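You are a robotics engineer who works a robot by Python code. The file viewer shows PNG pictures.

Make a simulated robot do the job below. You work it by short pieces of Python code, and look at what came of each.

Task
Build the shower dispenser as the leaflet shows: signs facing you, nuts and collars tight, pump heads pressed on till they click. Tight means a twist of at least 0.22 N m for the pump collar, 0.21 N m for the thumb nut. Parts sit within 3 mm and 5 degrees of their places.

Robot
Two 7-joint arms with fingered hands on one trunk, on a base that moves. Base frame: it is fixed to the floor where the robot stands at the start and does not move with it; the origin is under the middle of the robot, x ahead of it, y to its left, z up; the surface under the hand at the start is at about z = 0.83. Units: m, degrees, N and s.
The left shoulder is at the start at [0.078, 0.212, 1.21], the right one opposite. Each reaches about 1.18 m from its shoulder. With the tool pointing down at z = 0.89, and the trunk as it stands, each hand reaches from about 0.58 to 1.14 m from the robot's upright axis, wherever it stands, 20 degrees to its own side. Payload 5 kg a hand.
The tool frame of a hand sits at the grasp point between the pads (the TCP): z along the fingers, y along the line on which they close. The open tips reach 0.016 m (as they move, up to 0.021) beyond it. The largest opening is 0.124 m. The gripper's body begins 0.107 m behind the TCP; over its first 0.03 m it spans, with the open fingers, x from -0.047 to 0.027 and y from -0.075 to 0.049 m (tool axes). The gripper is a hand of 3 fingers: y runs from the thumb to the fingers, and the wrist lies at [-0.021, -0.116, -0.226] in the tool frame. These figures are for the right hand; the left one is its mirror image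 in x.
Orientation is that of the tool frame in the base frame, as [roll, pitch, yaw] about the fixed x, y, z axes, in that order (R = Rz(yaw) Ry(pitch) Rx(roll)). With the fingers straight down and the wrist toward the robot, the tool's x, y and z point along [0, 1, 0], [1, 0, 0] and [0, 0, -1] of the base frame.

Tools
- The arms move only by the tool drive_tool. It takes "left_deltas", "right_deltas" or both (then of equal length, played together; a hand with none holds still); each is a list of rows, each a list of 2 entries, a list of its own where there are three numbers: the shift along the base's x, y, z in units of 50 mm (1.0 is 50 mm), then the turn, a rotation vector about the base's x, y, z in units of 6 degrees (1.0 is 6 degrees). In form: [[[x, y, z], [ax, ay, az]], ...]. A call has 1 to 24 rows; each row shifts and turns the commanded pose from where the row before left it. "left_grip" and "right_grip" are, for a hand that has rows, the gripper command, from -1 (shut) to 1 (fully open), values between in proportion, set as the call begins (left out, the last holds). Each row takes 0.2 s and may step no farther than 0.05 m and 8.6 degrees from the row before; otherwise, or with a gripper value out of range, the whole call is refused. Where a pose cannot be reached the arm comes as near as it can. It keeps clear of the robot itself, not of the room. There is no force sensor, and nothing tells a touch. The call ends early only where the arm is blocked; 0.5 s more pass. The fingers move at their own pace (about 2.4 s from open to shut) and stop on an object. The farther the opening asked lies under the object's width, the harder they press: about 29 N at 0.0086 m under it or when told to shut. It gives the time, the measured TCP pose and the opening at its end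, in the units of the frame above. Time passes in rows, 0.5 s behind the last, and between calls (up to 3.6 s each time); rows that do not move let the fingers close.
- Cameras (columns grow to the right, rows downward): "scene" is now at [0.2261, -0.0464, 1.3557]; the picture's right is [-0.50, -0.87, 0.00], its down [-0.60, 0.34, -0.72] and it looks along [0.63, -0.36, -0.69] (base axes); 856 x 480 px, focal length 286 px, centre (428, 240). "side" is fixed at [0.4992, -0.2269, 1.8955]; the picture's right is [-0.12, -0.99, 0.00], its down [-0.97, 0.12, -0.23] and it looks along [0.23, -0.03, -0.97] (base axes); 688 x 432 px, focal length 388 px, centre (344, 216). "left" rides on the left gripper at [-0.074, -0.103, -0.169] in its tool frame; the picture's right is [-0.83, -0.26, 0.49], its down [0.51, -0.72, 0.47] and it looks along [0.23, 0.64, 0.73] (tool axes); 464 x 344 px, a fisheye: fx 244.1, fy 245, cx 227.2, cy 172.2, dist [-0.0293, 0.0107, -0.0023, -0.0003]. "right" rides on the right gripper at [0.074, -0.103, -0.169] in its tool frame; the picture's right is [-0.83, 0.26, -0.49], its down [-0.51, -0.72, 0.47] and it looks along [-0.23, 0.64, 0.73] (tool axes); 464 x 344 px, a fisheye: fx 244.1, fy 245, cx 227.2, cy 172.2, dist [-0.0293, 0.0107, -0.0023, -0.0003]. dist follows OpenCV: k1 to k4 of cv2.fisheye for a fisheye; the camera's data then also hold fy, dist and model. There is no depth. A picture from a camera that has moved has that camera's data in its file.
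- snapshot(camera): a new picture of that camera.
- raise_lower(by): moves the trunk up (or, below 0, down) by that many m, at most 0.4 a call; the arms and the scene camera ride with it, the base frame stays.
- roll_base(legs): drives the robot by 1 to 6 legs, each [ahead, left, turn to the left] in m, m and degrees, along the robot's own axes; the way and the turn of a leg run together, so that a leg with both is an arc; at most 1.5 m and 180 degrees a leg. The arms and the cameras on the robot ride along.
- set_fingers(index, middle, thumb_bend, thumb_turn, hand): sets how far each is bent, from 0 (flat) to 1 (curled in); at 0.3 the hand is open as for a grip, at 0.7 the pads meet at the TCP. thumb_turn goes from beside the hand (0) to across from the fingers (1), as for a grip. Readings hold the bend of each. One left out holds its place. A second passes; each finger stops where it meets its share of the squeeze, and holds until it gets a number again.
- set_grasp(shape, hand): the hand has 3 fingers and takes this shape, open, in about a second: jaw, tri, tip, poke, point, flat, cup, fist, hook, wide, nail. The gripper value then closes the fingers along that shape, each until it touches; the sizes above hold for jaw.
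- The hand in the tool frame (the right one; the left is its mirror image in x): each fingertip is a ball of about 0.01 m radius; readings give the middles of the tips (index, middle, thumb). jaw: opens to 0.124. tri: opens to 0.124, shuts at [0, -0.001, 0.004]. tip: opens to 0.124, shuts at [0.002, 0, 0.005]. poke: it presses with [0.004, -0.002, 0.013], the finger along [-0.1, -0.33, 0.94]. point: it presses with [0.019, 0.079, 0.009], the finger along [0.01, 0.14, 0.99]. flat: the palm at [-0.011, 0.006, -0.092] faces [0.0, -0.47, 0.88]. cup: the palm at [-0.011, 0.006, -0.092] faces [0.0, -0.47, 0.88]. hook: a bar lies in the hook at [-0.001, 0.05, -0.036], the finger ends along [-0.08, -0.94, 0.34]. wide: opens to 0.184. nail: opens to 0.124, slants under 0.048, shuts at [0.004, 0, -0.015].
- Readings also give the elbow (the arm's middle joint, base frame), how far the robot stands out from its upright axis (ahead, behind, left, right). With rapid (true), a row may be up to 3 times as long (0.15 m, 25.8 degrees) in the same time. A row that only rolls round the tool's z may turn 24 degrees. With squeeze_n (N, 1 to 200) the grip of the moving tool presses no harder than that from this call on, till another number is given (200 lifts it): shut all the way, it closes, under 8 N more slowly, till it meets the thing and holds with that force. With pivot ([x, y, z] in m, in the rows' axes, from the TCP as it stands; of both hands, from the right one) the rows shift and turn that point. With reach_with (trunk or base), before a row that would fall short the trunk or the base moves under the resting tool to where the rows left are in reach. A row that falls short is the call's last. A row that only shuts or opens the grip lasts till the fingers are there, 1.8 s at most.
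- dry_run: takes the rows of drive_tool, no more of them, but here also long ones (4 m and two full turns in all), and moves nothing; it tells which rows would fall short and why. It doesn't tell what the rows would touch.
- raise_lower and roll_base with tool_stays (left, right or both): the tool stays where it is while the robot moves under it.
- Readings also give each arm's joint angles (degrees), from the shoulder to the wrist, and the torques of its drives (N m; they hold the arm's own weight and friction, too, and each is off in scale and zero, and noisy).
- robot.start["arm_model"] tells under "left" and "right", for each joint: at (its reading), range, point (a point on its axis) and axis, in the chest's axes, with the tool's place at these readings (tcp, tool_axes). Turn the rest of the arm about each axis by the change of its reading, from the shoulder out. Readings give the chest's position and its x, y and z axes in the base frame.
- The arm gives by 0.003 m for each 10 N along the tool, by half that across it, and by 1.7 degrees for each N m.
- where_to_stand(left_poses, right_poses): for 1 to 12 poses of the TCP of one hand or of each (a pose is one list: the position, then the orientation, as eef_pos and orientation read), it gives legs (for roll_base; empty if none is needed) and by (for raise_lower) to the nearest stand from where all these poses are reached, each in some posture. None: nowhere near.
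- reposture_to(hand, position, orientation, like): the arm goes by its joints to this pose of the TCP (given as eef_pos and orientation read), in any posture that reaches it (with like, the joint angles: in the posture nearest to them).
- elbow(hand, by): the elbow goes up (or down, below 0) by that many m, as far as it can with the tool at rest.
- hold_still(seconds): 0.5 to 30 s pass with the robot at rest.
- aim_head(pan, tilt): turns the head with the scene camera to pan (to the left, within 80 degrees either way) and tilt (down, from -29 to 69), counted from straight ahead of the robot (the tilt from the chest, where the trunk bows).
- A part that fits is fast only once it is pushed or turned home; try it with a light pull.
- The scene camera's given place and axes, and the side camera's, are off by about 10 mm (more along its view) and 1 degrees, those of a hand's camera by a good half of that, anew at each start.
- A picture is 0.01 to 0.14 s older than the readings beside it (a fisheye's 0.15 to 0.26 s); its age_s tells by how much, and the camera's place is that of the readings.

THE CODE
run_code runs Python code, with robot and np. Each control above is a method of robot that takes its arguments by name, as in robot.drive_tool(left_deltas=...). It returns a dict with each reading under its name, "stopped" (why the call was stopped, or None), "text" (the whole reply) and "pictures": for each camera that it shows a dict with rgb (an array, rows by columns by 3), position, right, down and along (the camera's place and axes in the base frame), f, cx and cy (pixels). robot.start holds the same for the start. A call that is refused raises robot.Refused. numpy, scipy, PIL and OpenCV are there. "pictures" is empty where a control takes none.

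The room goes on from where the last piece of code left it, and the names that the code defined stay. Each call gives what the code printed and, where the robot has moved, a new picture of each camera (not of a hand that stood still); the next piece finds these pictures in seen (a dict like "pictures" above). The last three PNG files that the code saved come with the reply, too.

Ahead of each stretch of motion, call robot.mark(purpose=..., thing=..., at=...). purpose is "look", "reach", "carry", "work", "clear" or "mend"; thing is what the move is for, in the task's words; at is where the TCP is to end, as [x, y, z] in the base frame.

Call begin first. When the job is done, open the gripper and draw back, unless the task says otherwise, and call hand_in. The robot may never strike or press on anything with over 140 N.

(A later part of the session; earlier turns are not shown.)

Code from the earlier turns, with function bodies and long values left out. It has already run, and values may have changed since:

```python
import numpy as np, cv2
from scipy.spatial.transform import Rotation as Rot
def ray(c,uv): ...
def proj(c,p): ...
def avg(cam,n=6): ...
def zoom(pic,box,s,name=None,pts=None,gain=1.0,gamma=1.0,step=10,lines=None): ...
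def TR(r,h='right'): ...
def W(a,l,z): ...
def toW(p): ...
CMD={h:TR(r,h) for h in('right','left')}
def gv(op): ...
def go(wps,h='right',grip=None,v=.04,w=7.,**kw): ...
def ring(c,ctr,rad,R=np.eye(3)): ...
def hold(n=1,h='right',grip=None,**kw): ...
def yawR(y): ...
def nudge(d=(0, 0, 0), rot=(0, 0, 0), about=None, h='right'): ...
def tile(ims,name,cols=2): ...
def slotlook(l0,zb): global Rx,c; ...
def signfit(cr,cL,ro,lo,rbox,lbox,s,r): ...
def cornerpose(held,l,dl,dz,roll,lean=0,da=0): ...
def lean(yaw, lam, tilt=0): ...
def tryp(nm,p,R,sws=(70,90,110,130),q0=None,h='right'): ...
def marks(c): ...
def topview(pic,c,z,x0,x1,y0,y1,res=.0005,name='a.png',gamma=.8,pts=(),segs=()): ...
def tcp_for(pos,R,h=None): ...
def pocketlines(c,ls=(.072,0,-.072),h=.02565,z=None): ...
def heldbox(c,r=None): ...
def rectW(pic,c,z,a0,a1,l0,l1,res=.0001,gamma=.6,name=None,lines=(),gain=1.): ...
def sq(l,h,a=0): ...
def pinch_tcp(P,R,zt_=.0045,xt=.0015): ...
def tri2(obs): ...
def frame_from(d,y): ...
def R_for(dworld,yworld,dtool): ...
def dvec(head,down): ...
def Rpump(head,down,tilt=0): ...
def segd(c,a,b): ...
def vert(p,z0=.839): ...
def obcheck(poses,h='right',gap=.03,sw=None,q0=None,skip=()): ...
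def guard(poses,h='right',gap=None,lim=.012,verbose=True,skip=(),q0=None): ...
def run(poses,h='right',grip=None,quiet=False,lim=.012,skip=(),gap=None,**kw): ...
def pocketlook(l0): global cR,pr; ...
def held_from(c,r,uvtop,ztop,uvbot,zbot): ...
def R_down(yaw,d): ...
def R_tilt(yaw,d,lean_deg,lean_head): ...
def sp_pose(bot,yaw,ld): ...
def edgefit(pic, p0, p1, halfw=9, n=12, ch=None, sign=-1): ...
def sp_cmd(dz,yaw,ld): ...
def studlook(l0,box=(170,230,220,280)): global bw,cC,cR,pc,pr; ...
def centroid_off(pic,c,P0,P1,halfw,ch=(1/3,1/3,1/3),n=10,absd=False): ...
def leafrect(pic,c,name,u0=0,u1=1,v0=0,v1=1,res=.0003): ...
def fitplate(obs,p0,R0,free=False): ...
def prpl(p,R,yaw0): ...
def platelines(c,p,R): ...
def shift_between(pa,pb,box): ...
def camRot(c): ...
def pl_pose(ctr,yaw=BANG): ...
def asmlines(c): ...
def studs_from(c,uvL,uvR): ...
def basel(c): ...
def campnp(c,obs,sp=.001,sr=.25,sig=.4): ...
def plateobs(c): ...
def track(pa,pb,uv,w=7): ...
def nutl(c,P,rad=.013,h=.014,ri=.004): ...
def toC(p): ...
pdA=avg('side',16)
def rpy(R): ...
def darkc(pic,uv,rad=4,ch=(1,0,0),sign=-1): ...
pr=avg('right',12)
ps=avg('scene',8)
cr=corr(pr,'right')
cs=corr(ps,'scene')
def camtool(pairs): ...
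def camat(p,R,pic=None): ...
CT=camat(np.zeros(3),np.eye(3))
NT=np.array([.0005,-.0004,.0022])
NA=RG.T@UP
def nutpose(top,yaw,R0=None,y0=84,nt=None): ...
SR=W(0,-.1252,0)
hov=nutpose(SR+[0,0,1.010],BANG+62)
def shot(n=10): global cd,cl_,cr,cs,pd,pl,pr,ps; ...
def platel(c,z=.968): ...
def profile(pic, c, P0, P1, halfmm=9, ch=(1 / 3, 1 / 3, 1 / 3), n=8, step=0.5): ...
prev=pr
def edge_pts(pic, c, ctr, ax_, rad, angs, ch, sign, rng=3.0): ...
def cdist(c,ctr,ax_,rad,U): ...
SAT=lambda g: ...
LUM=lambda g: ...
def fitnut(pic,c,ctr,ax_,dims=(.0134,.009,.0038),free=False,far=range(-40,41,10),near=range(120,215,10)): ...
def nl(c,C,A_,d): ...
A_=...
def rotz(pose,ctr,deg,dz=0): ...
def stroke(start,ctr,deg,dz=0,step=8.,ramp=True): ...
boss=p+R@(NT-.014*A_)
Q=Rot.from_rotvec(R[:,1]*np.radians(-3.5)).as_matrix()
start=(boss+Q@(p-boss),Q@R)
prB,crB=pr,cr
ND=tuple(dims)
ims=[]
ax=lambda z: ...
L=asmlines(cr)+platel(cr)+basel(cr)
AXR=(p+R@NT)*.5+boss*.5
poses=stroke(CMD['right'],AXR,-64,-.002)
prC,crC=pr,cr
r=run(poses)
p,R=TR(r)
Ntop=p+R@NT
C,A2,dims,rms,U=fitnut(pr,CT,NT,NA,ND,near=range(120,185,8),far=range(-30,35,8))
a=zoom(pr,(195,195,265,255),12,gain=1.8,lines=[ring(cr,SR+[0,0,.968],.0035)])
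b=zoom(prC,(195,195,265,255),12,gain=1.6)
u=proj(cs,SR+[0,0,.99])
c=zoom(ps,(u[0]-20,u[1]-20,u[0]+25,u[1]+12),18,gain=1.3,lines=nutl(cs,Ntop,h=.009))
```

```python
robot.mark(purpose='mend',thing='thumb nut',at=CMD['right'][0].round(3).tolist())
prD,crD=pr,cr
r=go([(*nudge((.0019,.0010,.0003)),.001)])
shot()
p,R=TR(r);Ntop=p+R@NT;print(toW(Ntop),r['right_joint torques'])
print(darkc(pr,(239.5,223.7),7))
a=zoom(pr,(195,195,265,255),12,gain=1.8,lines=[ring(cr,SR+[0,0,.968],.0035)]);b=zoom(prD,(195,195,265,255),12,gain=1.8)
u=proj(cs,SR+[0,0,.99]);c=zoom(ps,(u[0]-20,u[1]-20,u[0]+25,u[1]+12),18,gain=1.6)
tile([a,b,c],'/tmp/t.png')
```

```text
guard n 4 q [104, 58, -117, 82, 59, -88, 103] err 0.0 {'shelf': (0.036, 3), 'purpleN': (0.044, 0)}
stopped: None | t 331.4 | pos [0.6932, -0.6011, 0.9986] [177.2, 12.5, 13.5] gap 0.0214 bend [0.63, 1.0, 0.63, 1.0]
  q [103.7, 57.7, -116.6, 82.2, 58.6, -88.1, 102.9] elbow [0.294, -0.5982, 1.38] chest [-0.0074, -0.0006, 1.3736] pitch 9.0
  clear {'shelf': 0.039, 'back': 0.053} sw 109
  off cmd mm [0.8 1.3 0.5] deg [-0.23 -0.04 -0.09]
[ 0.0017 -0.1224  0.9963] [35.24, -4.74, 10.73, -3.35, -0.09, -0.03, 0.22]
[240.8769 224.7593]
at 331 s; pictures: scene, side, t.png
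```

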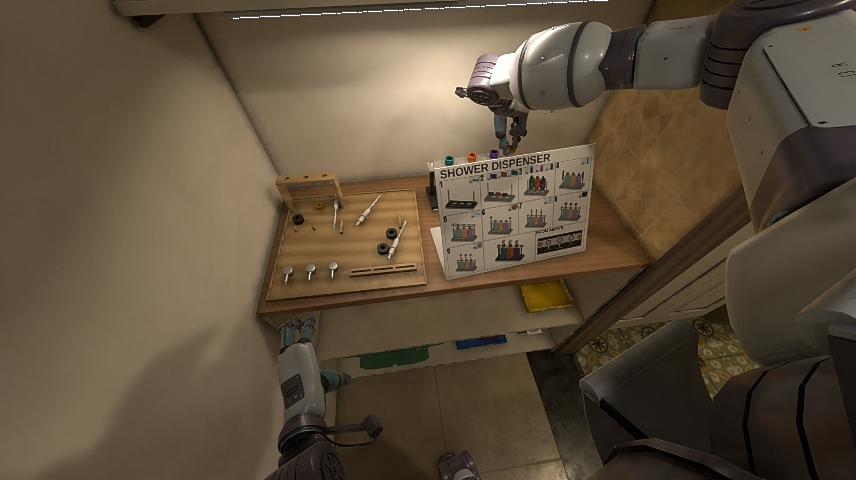

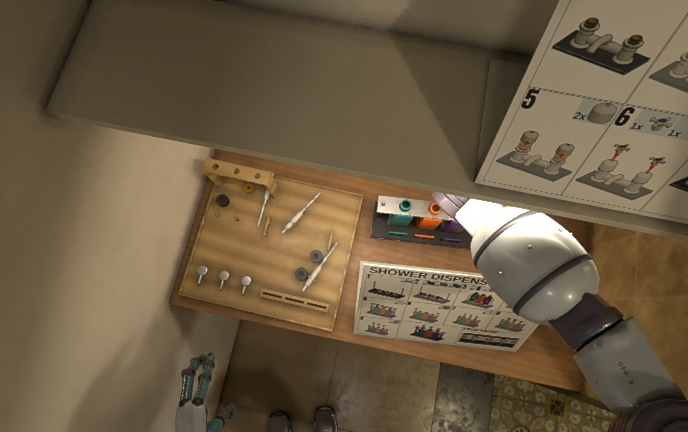

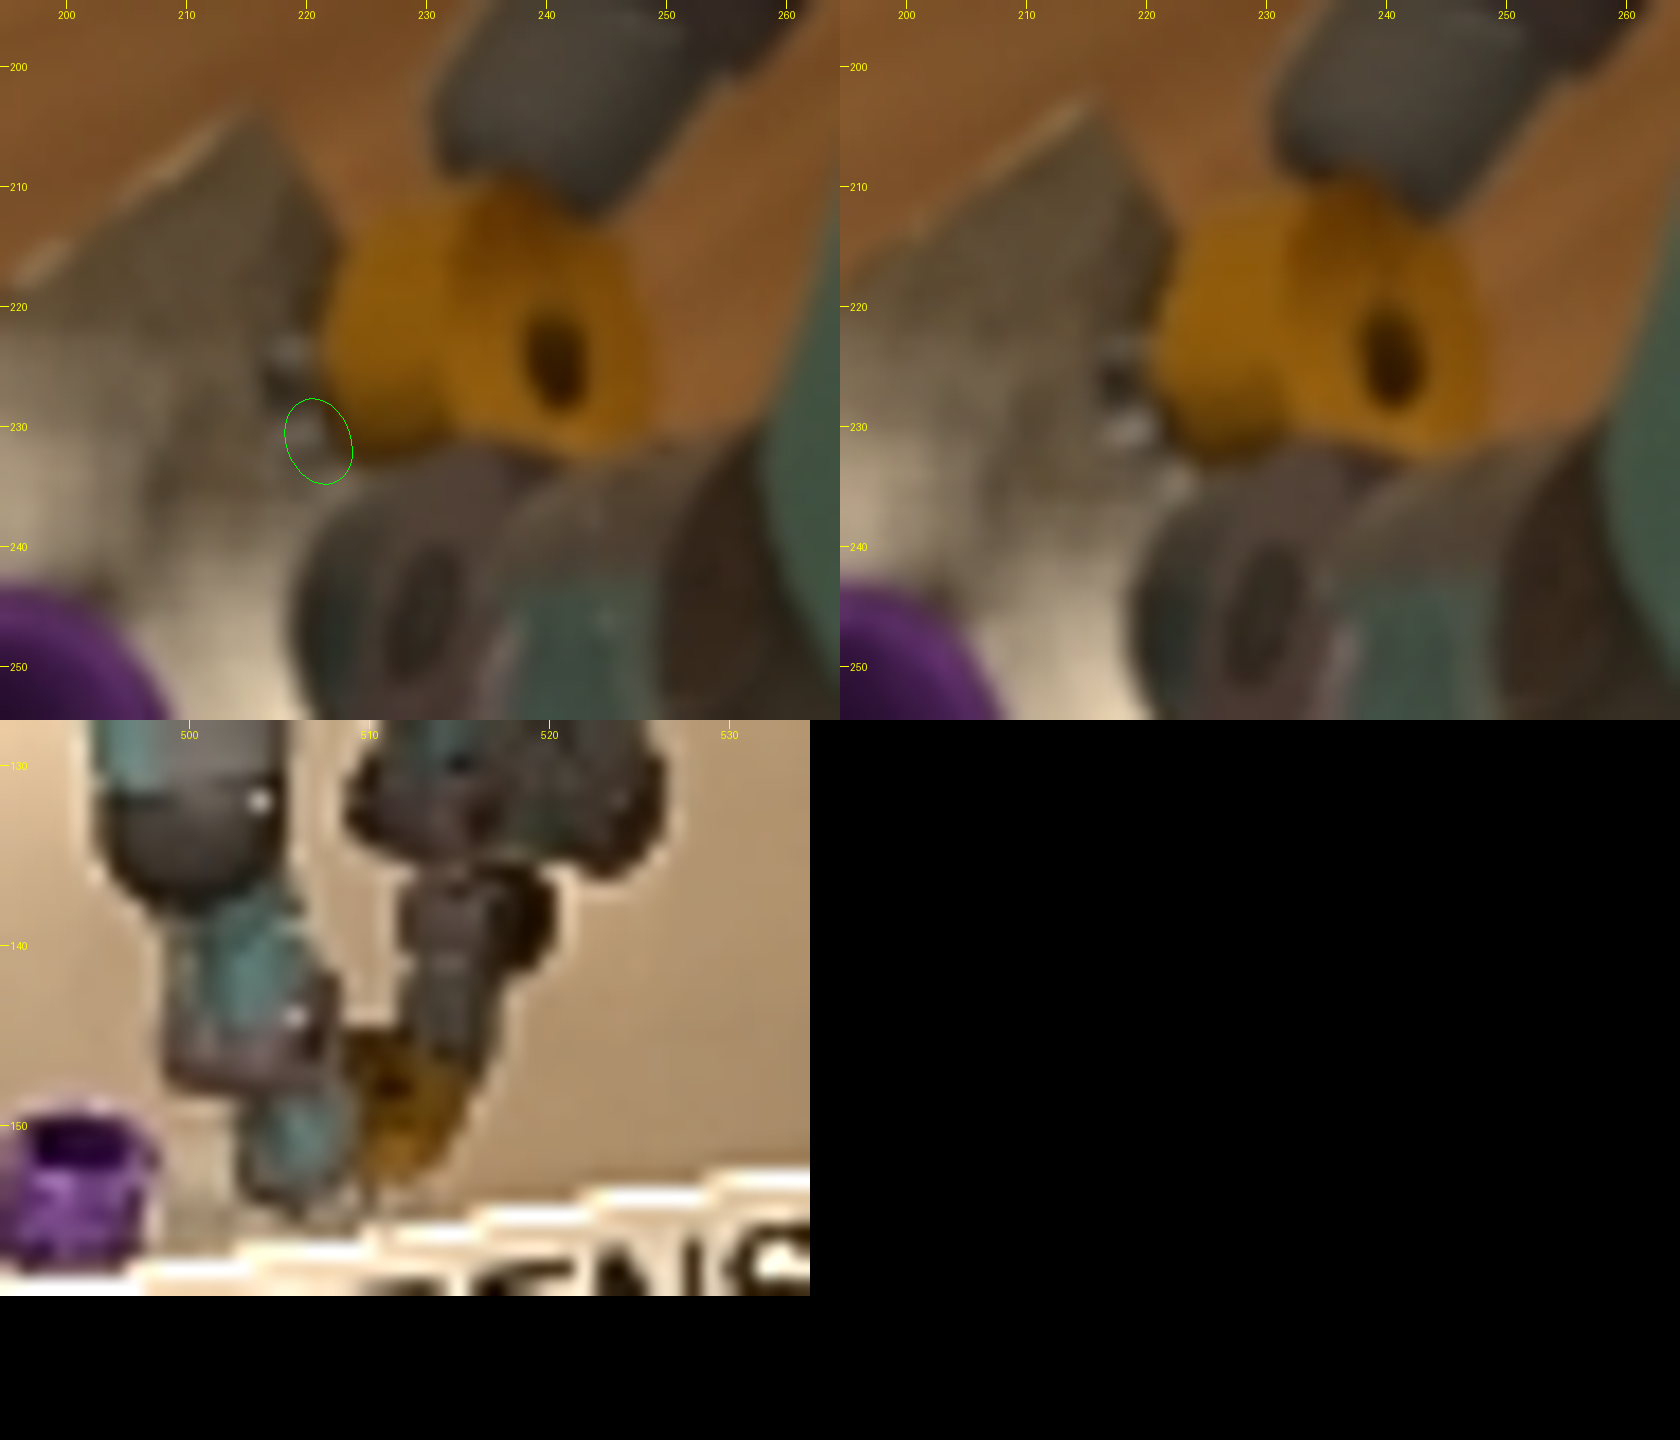

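```python
pd=avg('side',16)
for uv in ((379,197),(383,204),(405,205),(372,237),(397,235),(424,236),(362,194)):
    u2,sc=track(pdA,pd,uv,5);print(uv,np.round(u2-uv,2),round(sc,3))
for uv in ((150,290),(190,259),(120,320),(215,205),(160,222),(300,290),(248,138)):
    u2,sc=track(prD,pr,uv,8);print('r',uv,np.round(u2-uv,2),round(sc,3))
pr=avg('right',30)
a=zoom(pr,(205,203,255,243),20,gain=2.2,gamma=.9,step=5)
a.save('/tmp/t.png')
```

```text
(379, 197) [-0.01  0.08] 0.994
(383, 204) [0.07 0.03] 0.982
(405, 205) [0.05 0.06] 0.984
(372, 237) [0.16 0.01] 0.97
(397, 235) [-0.2 -0. ] 0.927
(424, 236) [-0.51  0.  ] 0.977
(362, 194) [ 0.05 -0.1 ] 0.789
r (150, 290) [-0.03 -0.43] 0.995
r (190, 259) [0.94 0.45] 0.995
r (120, 320) [1.15 0.92] 0.994
r (215, 205) [0.32 0.51] 0.9
r (160, 222) [-0.13  0.17] 0.997
r (300, 290) [-0.79  0.22] 0.981
r (248, 138) [-0.56 -0.09] 0.996
at 331 s; pictures: t.png
```

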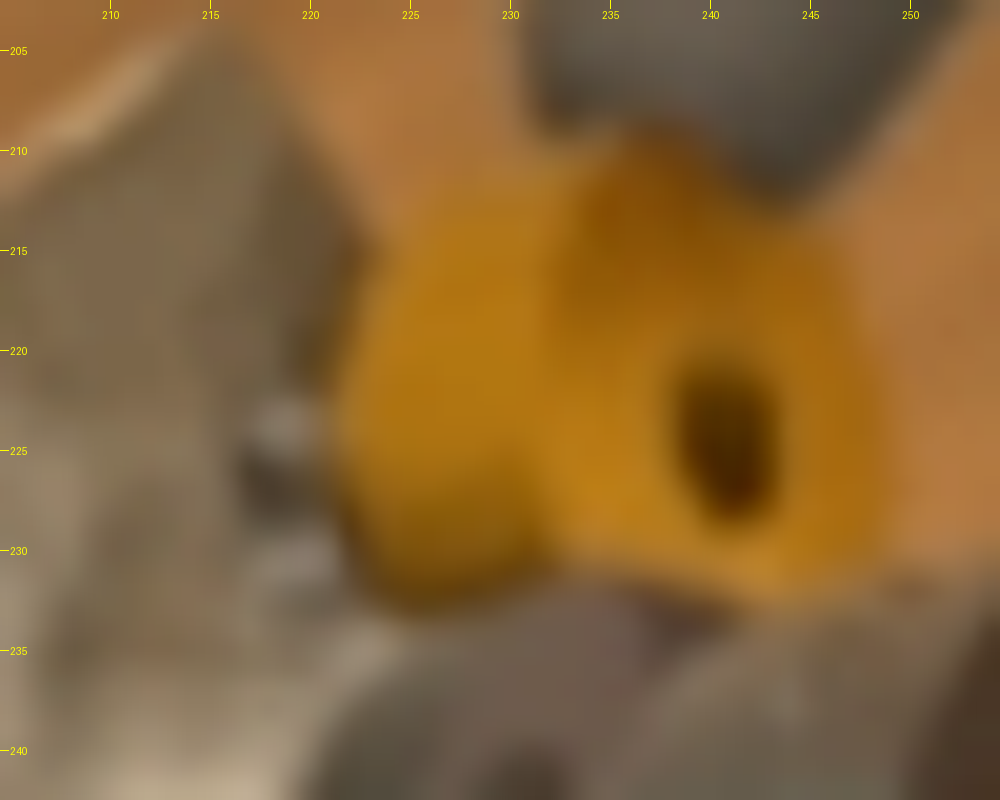

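```python
prE=pr
r=go([(*nudge((0,0,.003)),.0015)])
shot(16)
p,R=TR(r);Ntop=p+R@NT;print(toW(Ntop),r['right_joint torques'])
print(darkc(pr,(239.5,223.7),7))
for uv in ((190,259),(120,320),(215,205),(160,222),(300,290),(248,138)):
    u2,sc=track(prE,pr,uv,8);print('r',uv,np.round(u2-uv,2),round(sc,3))
a=zoom(pr,(195,195,265,255),12,gain=2,lines=[ring(cr,SR+[0,0,.968],.0035)]);b=zoom(prE,(195,195,265,255),12,gain=2)
u=proj(cs,SR+[0,0,.99]);c=zoom(ps,(u[0]-20,u[1]-20,u[0]+25,u[1]+12),18,gain=1.6)
tile([a,b,c],'/tmp/t.png')
```

```text
guard n 4 q [104, 58, -116, 82, 59, -88, 102] err 0.0 {'shelf': (0.034, 3)}
stopped: None | t 332.7 | pos [0.6923, -0.6023, 1.0014] [177.3, 12.3, 13.7] gap 0.0214 bend [0.63, 1.0, 0.63, 1.0]
  q [103.9, 57.9, -116.3, 82.3, 58.7, -88.1, 102.5] elbow [0.2942, -0.599, 1.3769] chest [-0.008, 0.0007, 1.3735] pitch 9.0
  clear {'shelf': 0.036, 'back': 0.054} sw 109
  off cmd mm [-0.1  0.1  0.3] deg [-0.09 -0.21  0.08]
[ 0.0011 -0.1238  0.9991] [36.71, -4.15, 11.74, -3.62, -0.61, -0.01, 0.38]
[241.0411 224.9915]
r (190, 259) [-1.65  1.51] 0.993
r (120, 320) [-0.1  -0.44] 0.988
r (215, 205) [-1.52  1.76] 0.917
r (160, 222) [0.24 0.85] 0.997
r (300, 290) [ 0.45 -0.22] 0.99
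r (248, 138) [0.55 0.28] 0.997
at 333 s; pictures: scene, right, side, t.png
```

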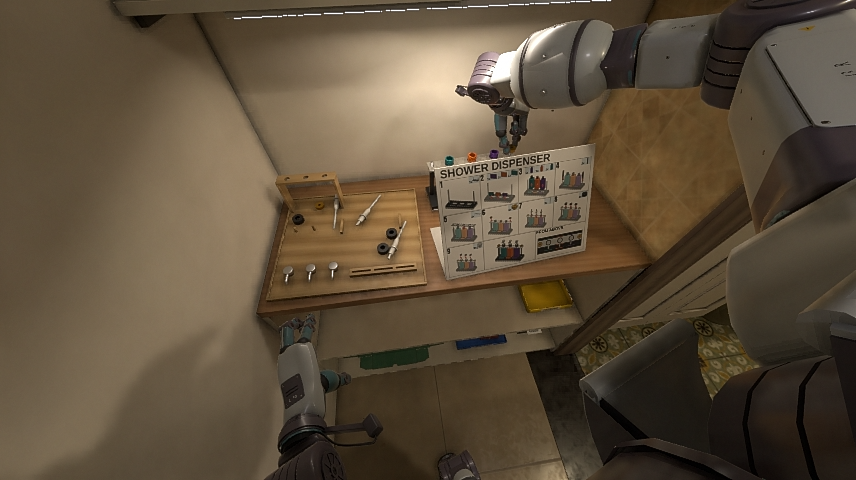

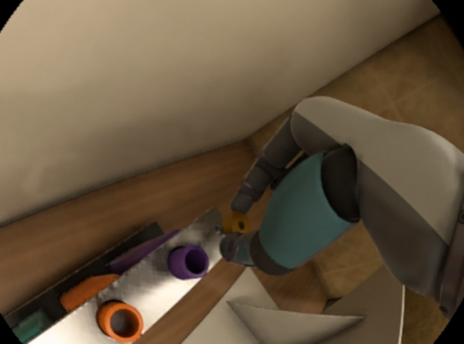

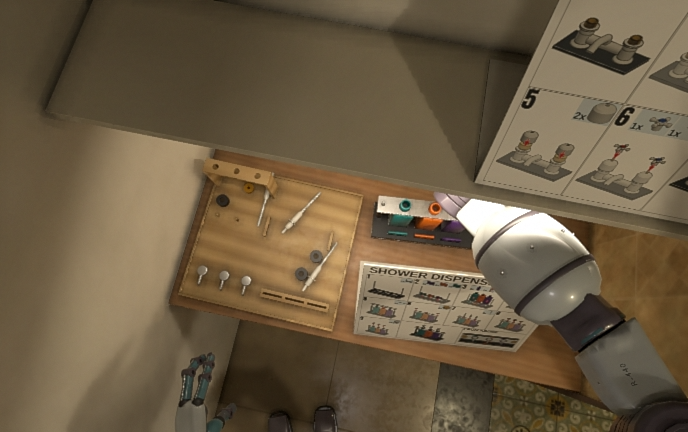

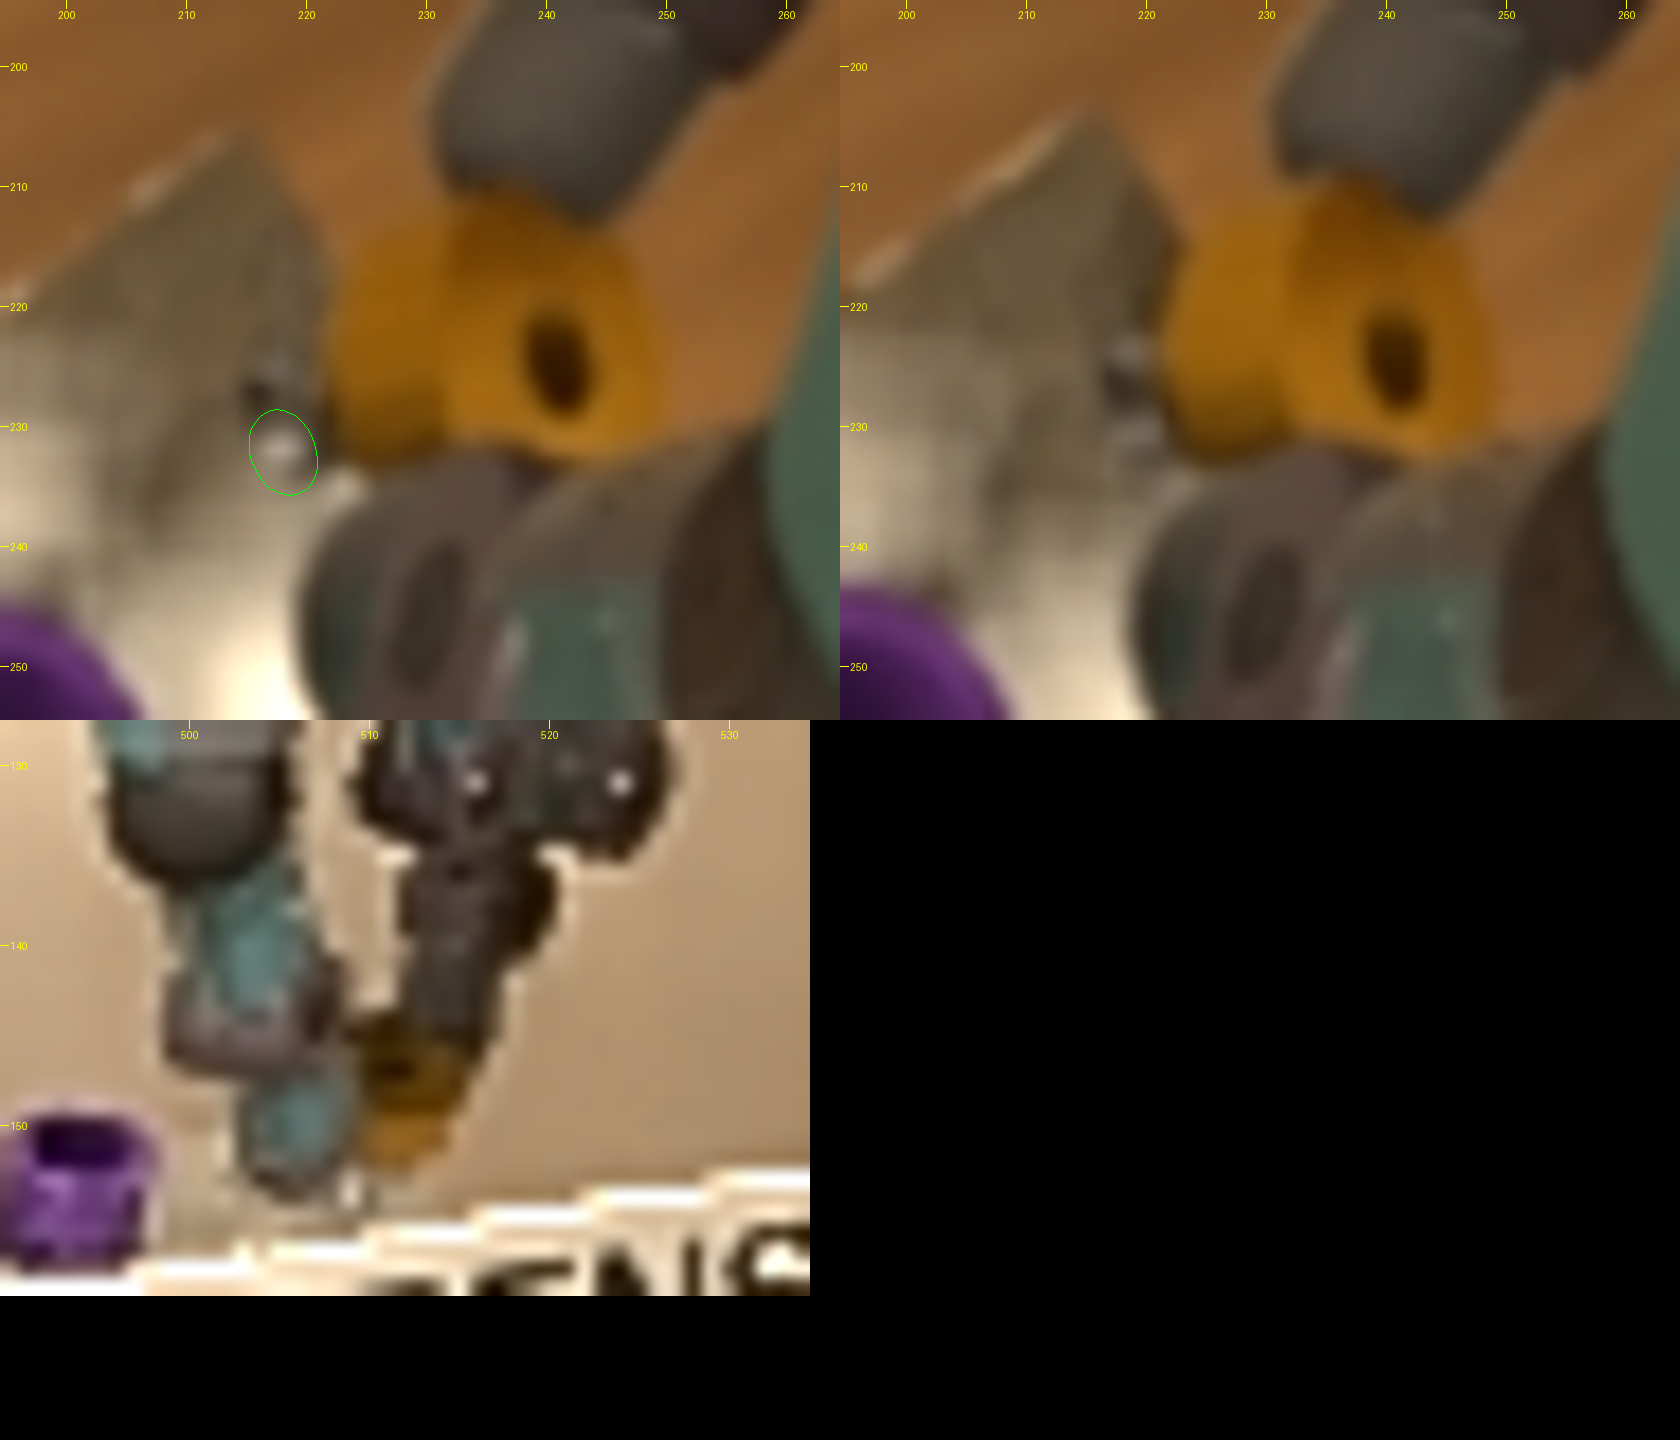

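```python
def rayplane(c,uv,k,val):
    o,d=ray(c,uv); return o+d*(val-o[k])/d[k]
uh=darkc(pr,(241,225),7)
for z in (.001,.002,.003,.004): print((rayplane(CT,uh,2,z)*1000).round(1))
print(r['right_fingertips'])
NT2=rayplane(CT,uh,2,.002); Ntop=p+R@NT2; print(toW(Ntop))
ax=lambda z:np.array([Ntop[0],Ntop[1],z])
profile(pr,cr,ax(.968),ax(.970))
profile(ps,cs,ax(.975),ax(.979))
profile(ps,cs,ax(Ntop[2]-.0005),ax(Ntop[2]+.0005),7,ch=(1,0,0))
L=asmlines(cr)+platel(cr)+basel(cr)
zoom(pr,(60,190,270,344),8,'/tmp/u.png',gain=1.7,lines=L+[proj(cr,np.array([ax(.968),Ntop]))])
```

```text
[-0.6 -1.6  1. ]
[-1.1 -0.9  2. ]
[-1.5 -0.3  3. ]
[-2.   0.3  4. ]
[[0.0028, 0.021, 0.0049], [-0.0128, -0.0034, -0.071], [0.0001, -0.0225, 0.0043]]
[-0.0005 -0.124   0.9996]
left dir (a,l) 0.95 -0.3
-9.0:32 -8.5:36 -8.0:41 -7.5:47 -7.0:54 -6.5:60 -6.0:66 -5.5:68 -5.0:70 -4.5:71 -4.0:71 -3.5:70 -3.0:67 -2.5:62 -2.0:57 -1.5:53 -1.0:53 -0.5:56 0.0:62 0.5:71 1.0:77 1.5:75 2.0:66 2.5:55 3.0:45 3.5:37 4.0:33 4.5:28 5.0:26 5.5:23 6.0:24 6.5:28 7.0:34 7.5:39 8.0:41 8.5:41 9.0:41
left dir (a,l) 0.51 0.86
-9.0:81 -8.5:77 -8.0:75 -7.5:73 -7.0:72 -6.5:71 -6.0:71 -5.5:71 -5.0:71 -4.5:69 -4.0:68 -3.5:67 -3.0:66 -2.5:66 -2.0:67 -1.5:69 -1.0:72 -0.5:76 0.0:78 0.5:79 1.0:78 1.5:74 2.0:69 2.5:63 3.0:57 3.5:51 4.0:47 4.5:44 5.0:44 5.5:45 6.0:48 6.5:50 7.0:52 7.5:54 8.0:56 8.5:56 9.0:56
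left dir (a,l) 0.51 0.86
-7.0:57 -6.5:55 -6.0:52 -5.5:49 -5.0:46 -4.5:43 -4.0:41 -3.5:39 -3.0:37 -2.5:36 -2.0:36 -1.5:36 -1.0:36 -0.5:37 0.0:37 0.5:37 1.0:38 1.5:38 2.0:39 2.5:40 3.0:42 3.5:45 4.0:48 4.5:51 5.0:53 5.5:54 6.0:56 6.5:57 7.0:58
at 333 s; pictures: u.png
```

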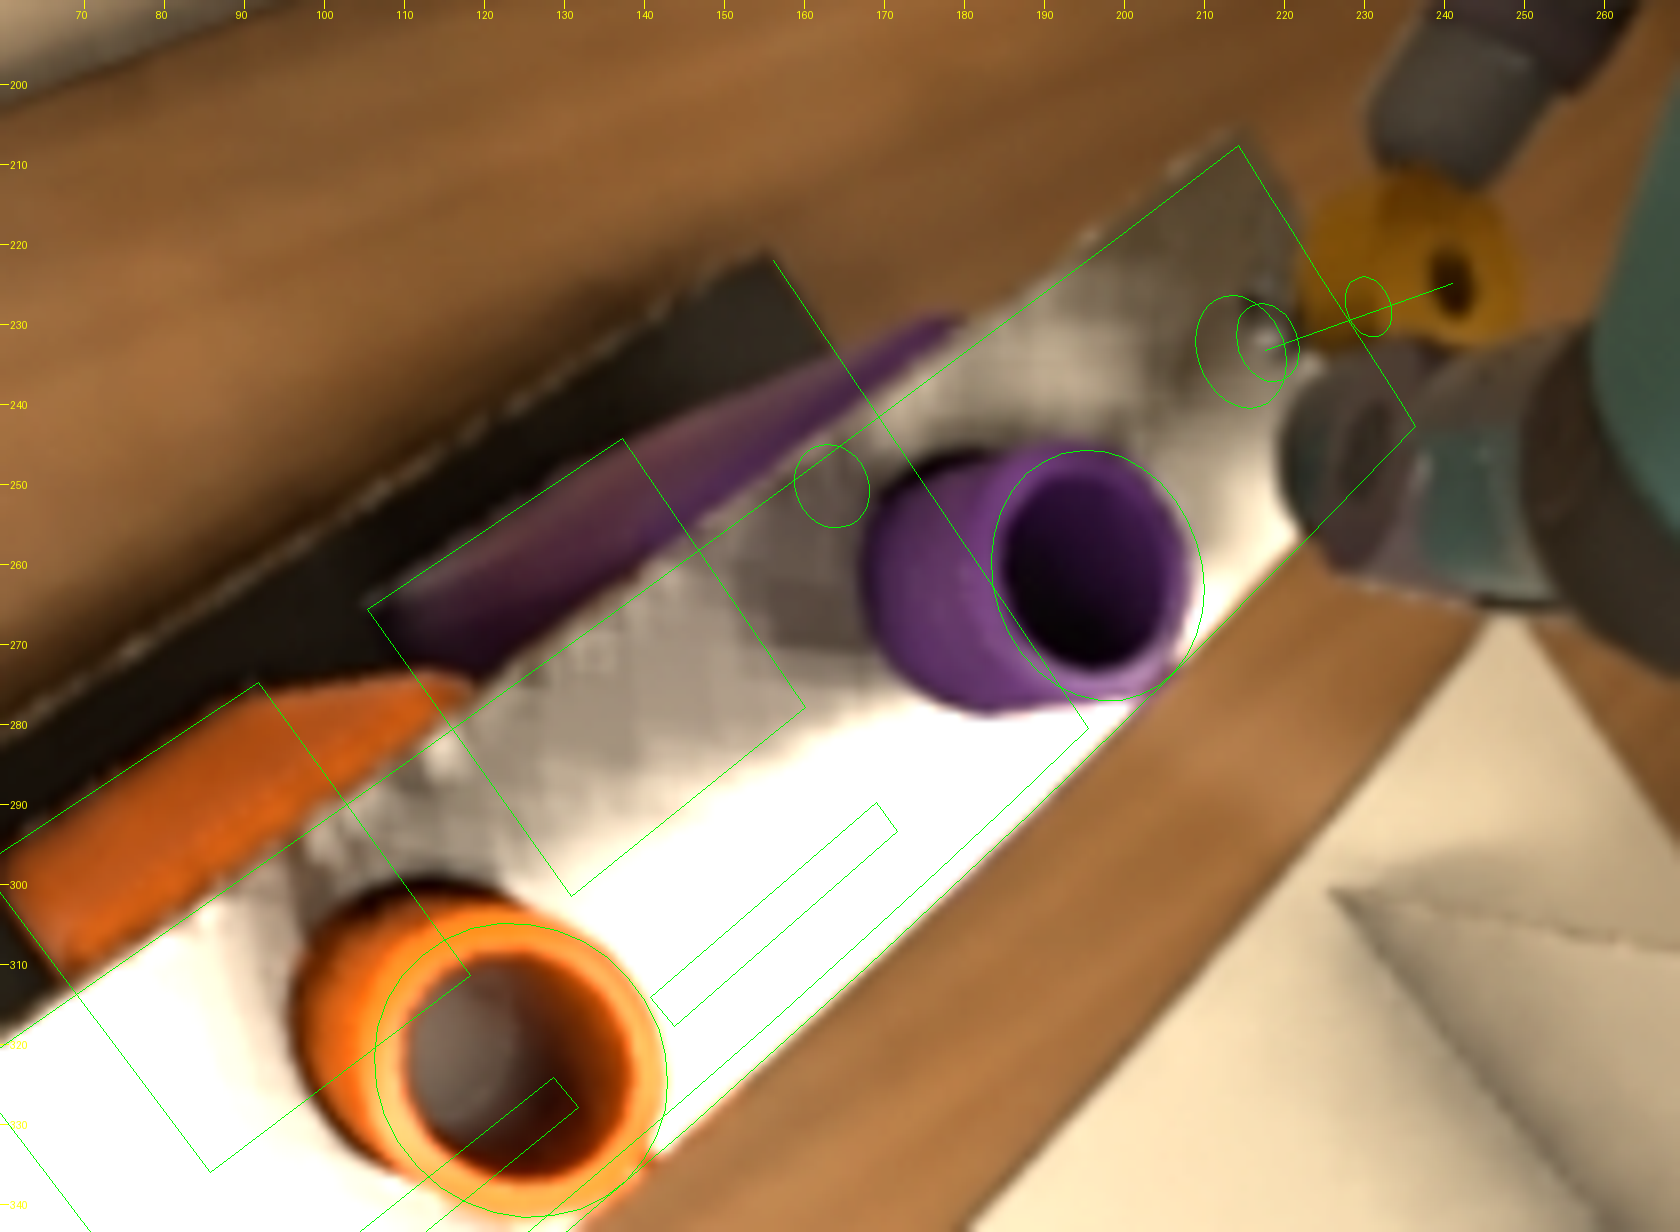

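```python
prF=pr
pa,R_=nudge((.0003,0,-.002)); pb,_=nudge((.0021,.0004,-.003)); pc_,_=nudge((.0019,.0004,-.005))
r=run([(pa,R_),((pa+pb)/2,R_),(pb,R_),((pb+pc_)/2,R_),(pc_,R_)],squeeze_n=9)
shot(16)
p,R=TR(r);Ntop=p+R@NT2;print(toW(Ntop),r['right_joint torques'])
print(darkc(pr,(239.5,223.7),7))
for uv in ((190,259),(120,320),(215,205),(160,222),(300,290),(248,138)):
    u2,sc=track(prF,pr,uv,8);print('r',uv,np.round(u2-uv,2),round(sc,3))
a=zoom(pr,(195,195,265,255),12,gain=2,lines=[ring(cr,SR+[0,0,.968],.0035)]);b=zoom(prF,(195,195,265,255),12,gain=2)
u=proj(cs,SR+[0,0,.99]);c=zoom(ps,(u[0]-20,u[1]-20,u[0]+25,u[1]+12),18,gain=1.6)
tile([a,b,c],'/tmp/t.png')
```

```text
guard n 5 q [103, 57, -116, 81, 59, -88, 102] err 0.0 {'shelf': (0.036, 0), 'purpleN': (0.042, 4)}
stopped: None | t 334.3 | pos [0.6942, -0.6026, 0.9956] [177.3, 12.3, 13.6] gap 0.0221 bend [0.62, 0.99, 0.63, 1.0]
  q [103.3, 57.5, -116.2, 81.7, 58.6, -87.7, 102.6] elbow [0.2966, -0.5999, 1.3768] chest [-0.0077, 0.0003, 1.3734] pitch 9.0
  clear {'shelf': 0.039, 'back': 0.052} sw 109
  off cmd mm [-0.1 -0.2 -0.5] deg [-0.09 -0.21 -0.02]
[ 0.0014 -0.1238  0.9938] [37.95, -5.36, 12.06, -3.22, -0.44, -0.09, 0.35]
[240.2982 224.7952]
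r (190, 259) [4.65 0.38] 0.993
r (120, 320) [3.24 3.1 ] 0.991
r (215, 205) [ 4.19 -1.22] 0.756
r (160, 222) [ 2.23 -0.21] 0.995
r (300, 290) [ 2.45 -0.35] 0.976
r (248, 138) [ 1.49 -0.23] 0.994
at 334 s; pictures: scene, right, side, t.png
```

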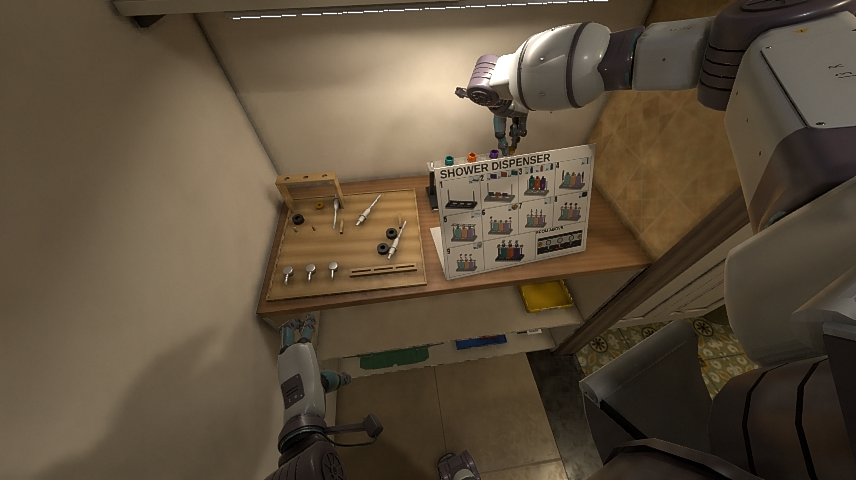

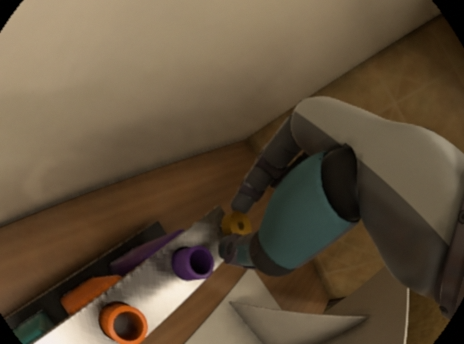

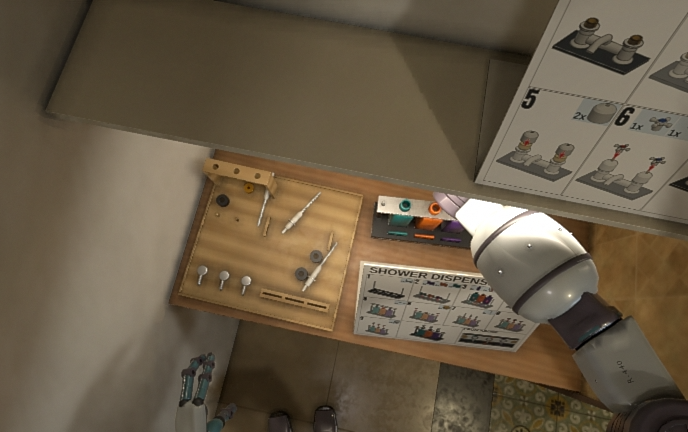

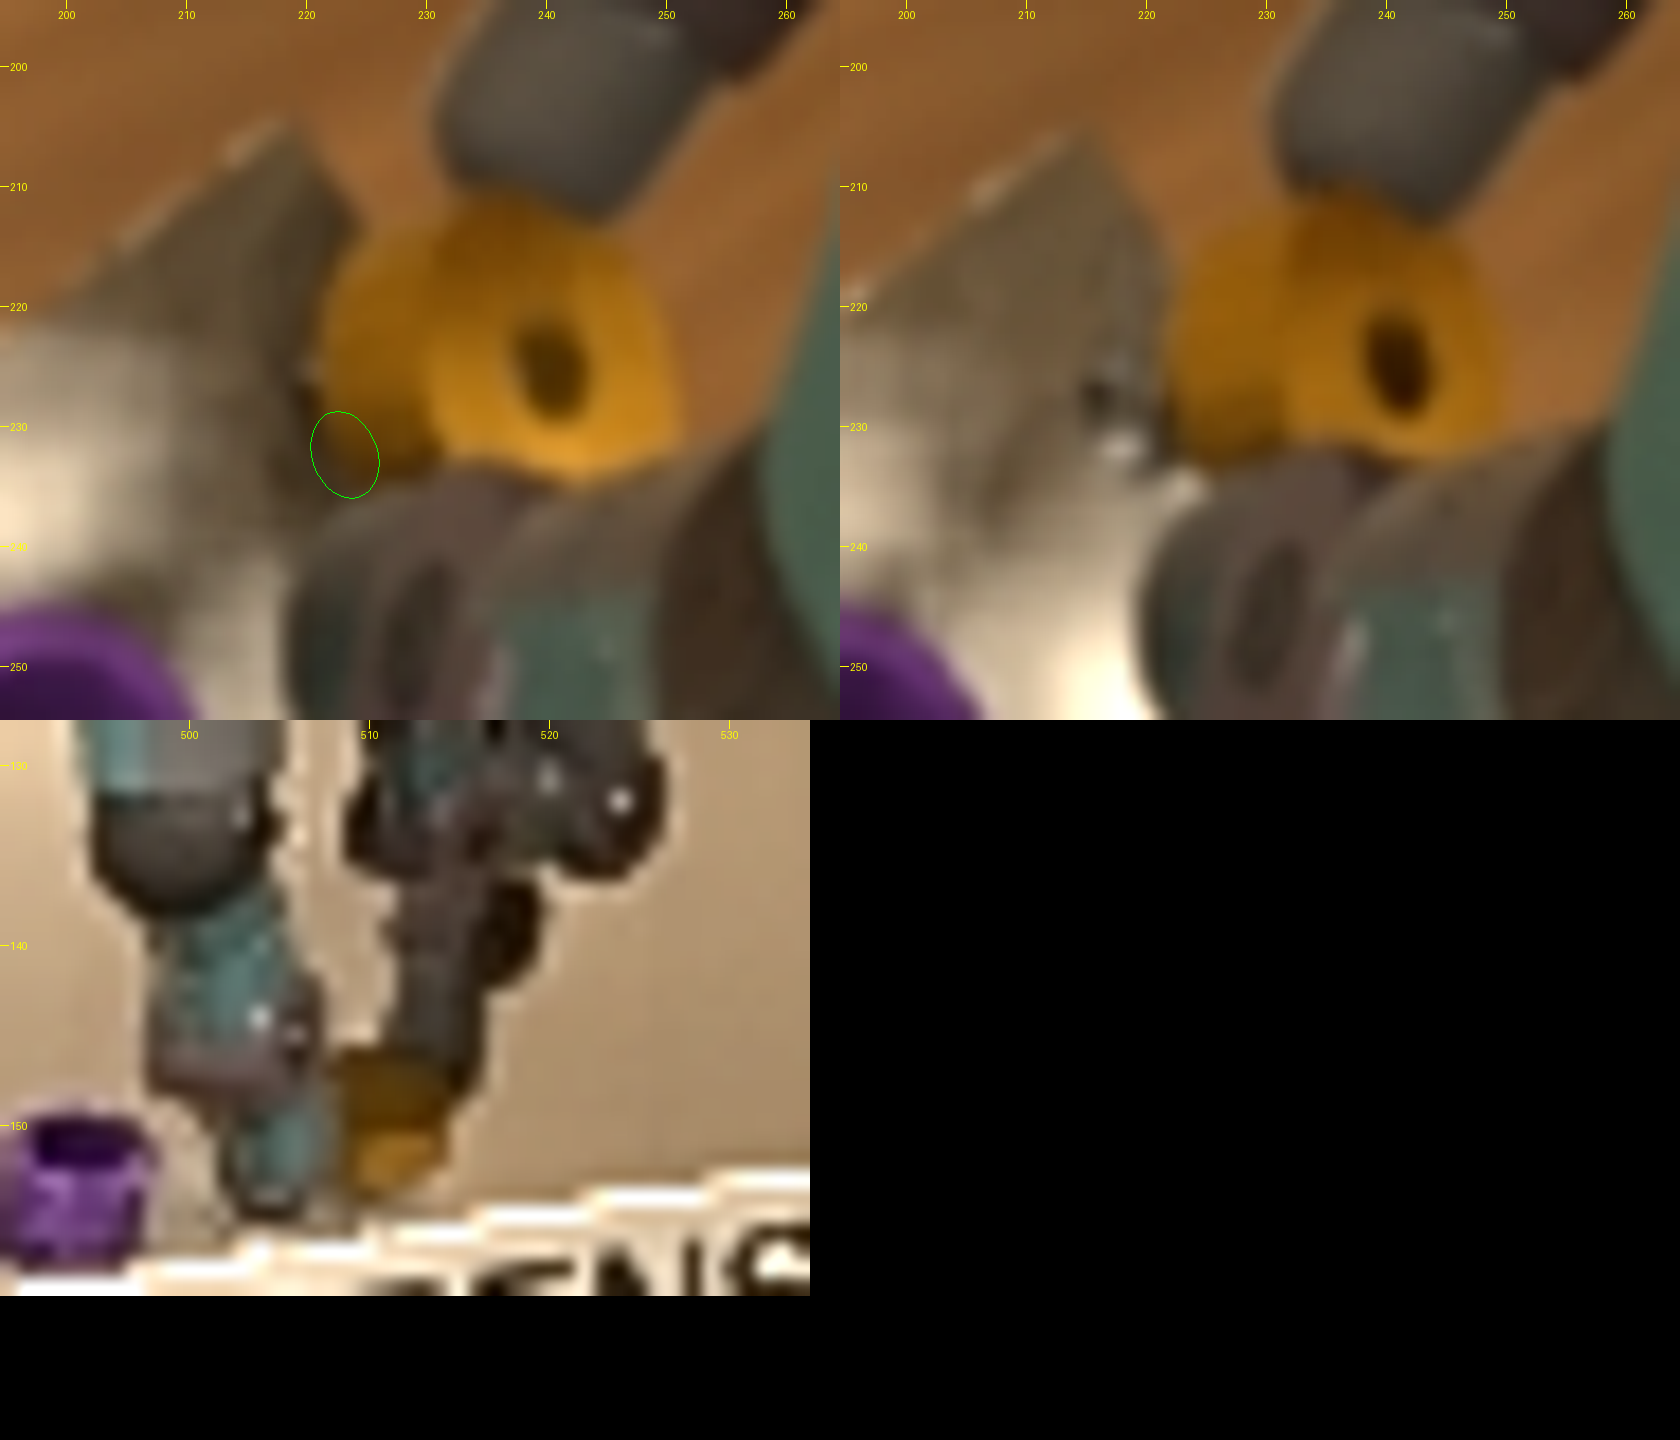

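```python
robot.mark(purpose='work',thing='thumb nut',at=CMD['right'][0].round(3).tolist())
prH=pr; pH,RH=CMD['right']; AXR=pH+RH@rayplane(CT,(240.3,224.8),2,.002); print('axis by command',toW(AXR))
r=hold(1,grip=gv(.037))
shot(16)
uh=darkc(pr,(236,226),8);print(uh)
a=zoom(pr,(195,195,265,255),12,gain=2);b=zoom(prH,(195,195,265,255),12,gain=2)
u=proj(cs,SR+[0,0,.99]);c=zoom(ps,(u[0]-20,u[1]-20,u[0]+25,u[1]+12),18,gain=1.6)
tile([a,b,c],'/tmp/t.png')
```

```text
axis by command [ 0.0021 -0.1231  0.9942]
stopped: None | t 335.8 | pos [0.6943, -0.6025, 0.9957] [177.3, 12.3, 13.7] gap 0.036 bend [0.57, 0.94, 0.58, 1.0]
  q [103.3, 57.5, -116.2, 81.6, 58.6, -87.6, 102.6] elbow [0.2978, -0.5989, 1.3777] chest [-0.008, 0.0007, 1.3735] pitch 9.0
  clear {'shelf': 0.039, 'back': 0.051} sw 109
  off cmd mm [-0.  -0.1 -0.4] deg [-0.09 -0.21  0.08]
[240.3833 224.2806]
at 336 s; pictures: scene, right, side, t.png
```

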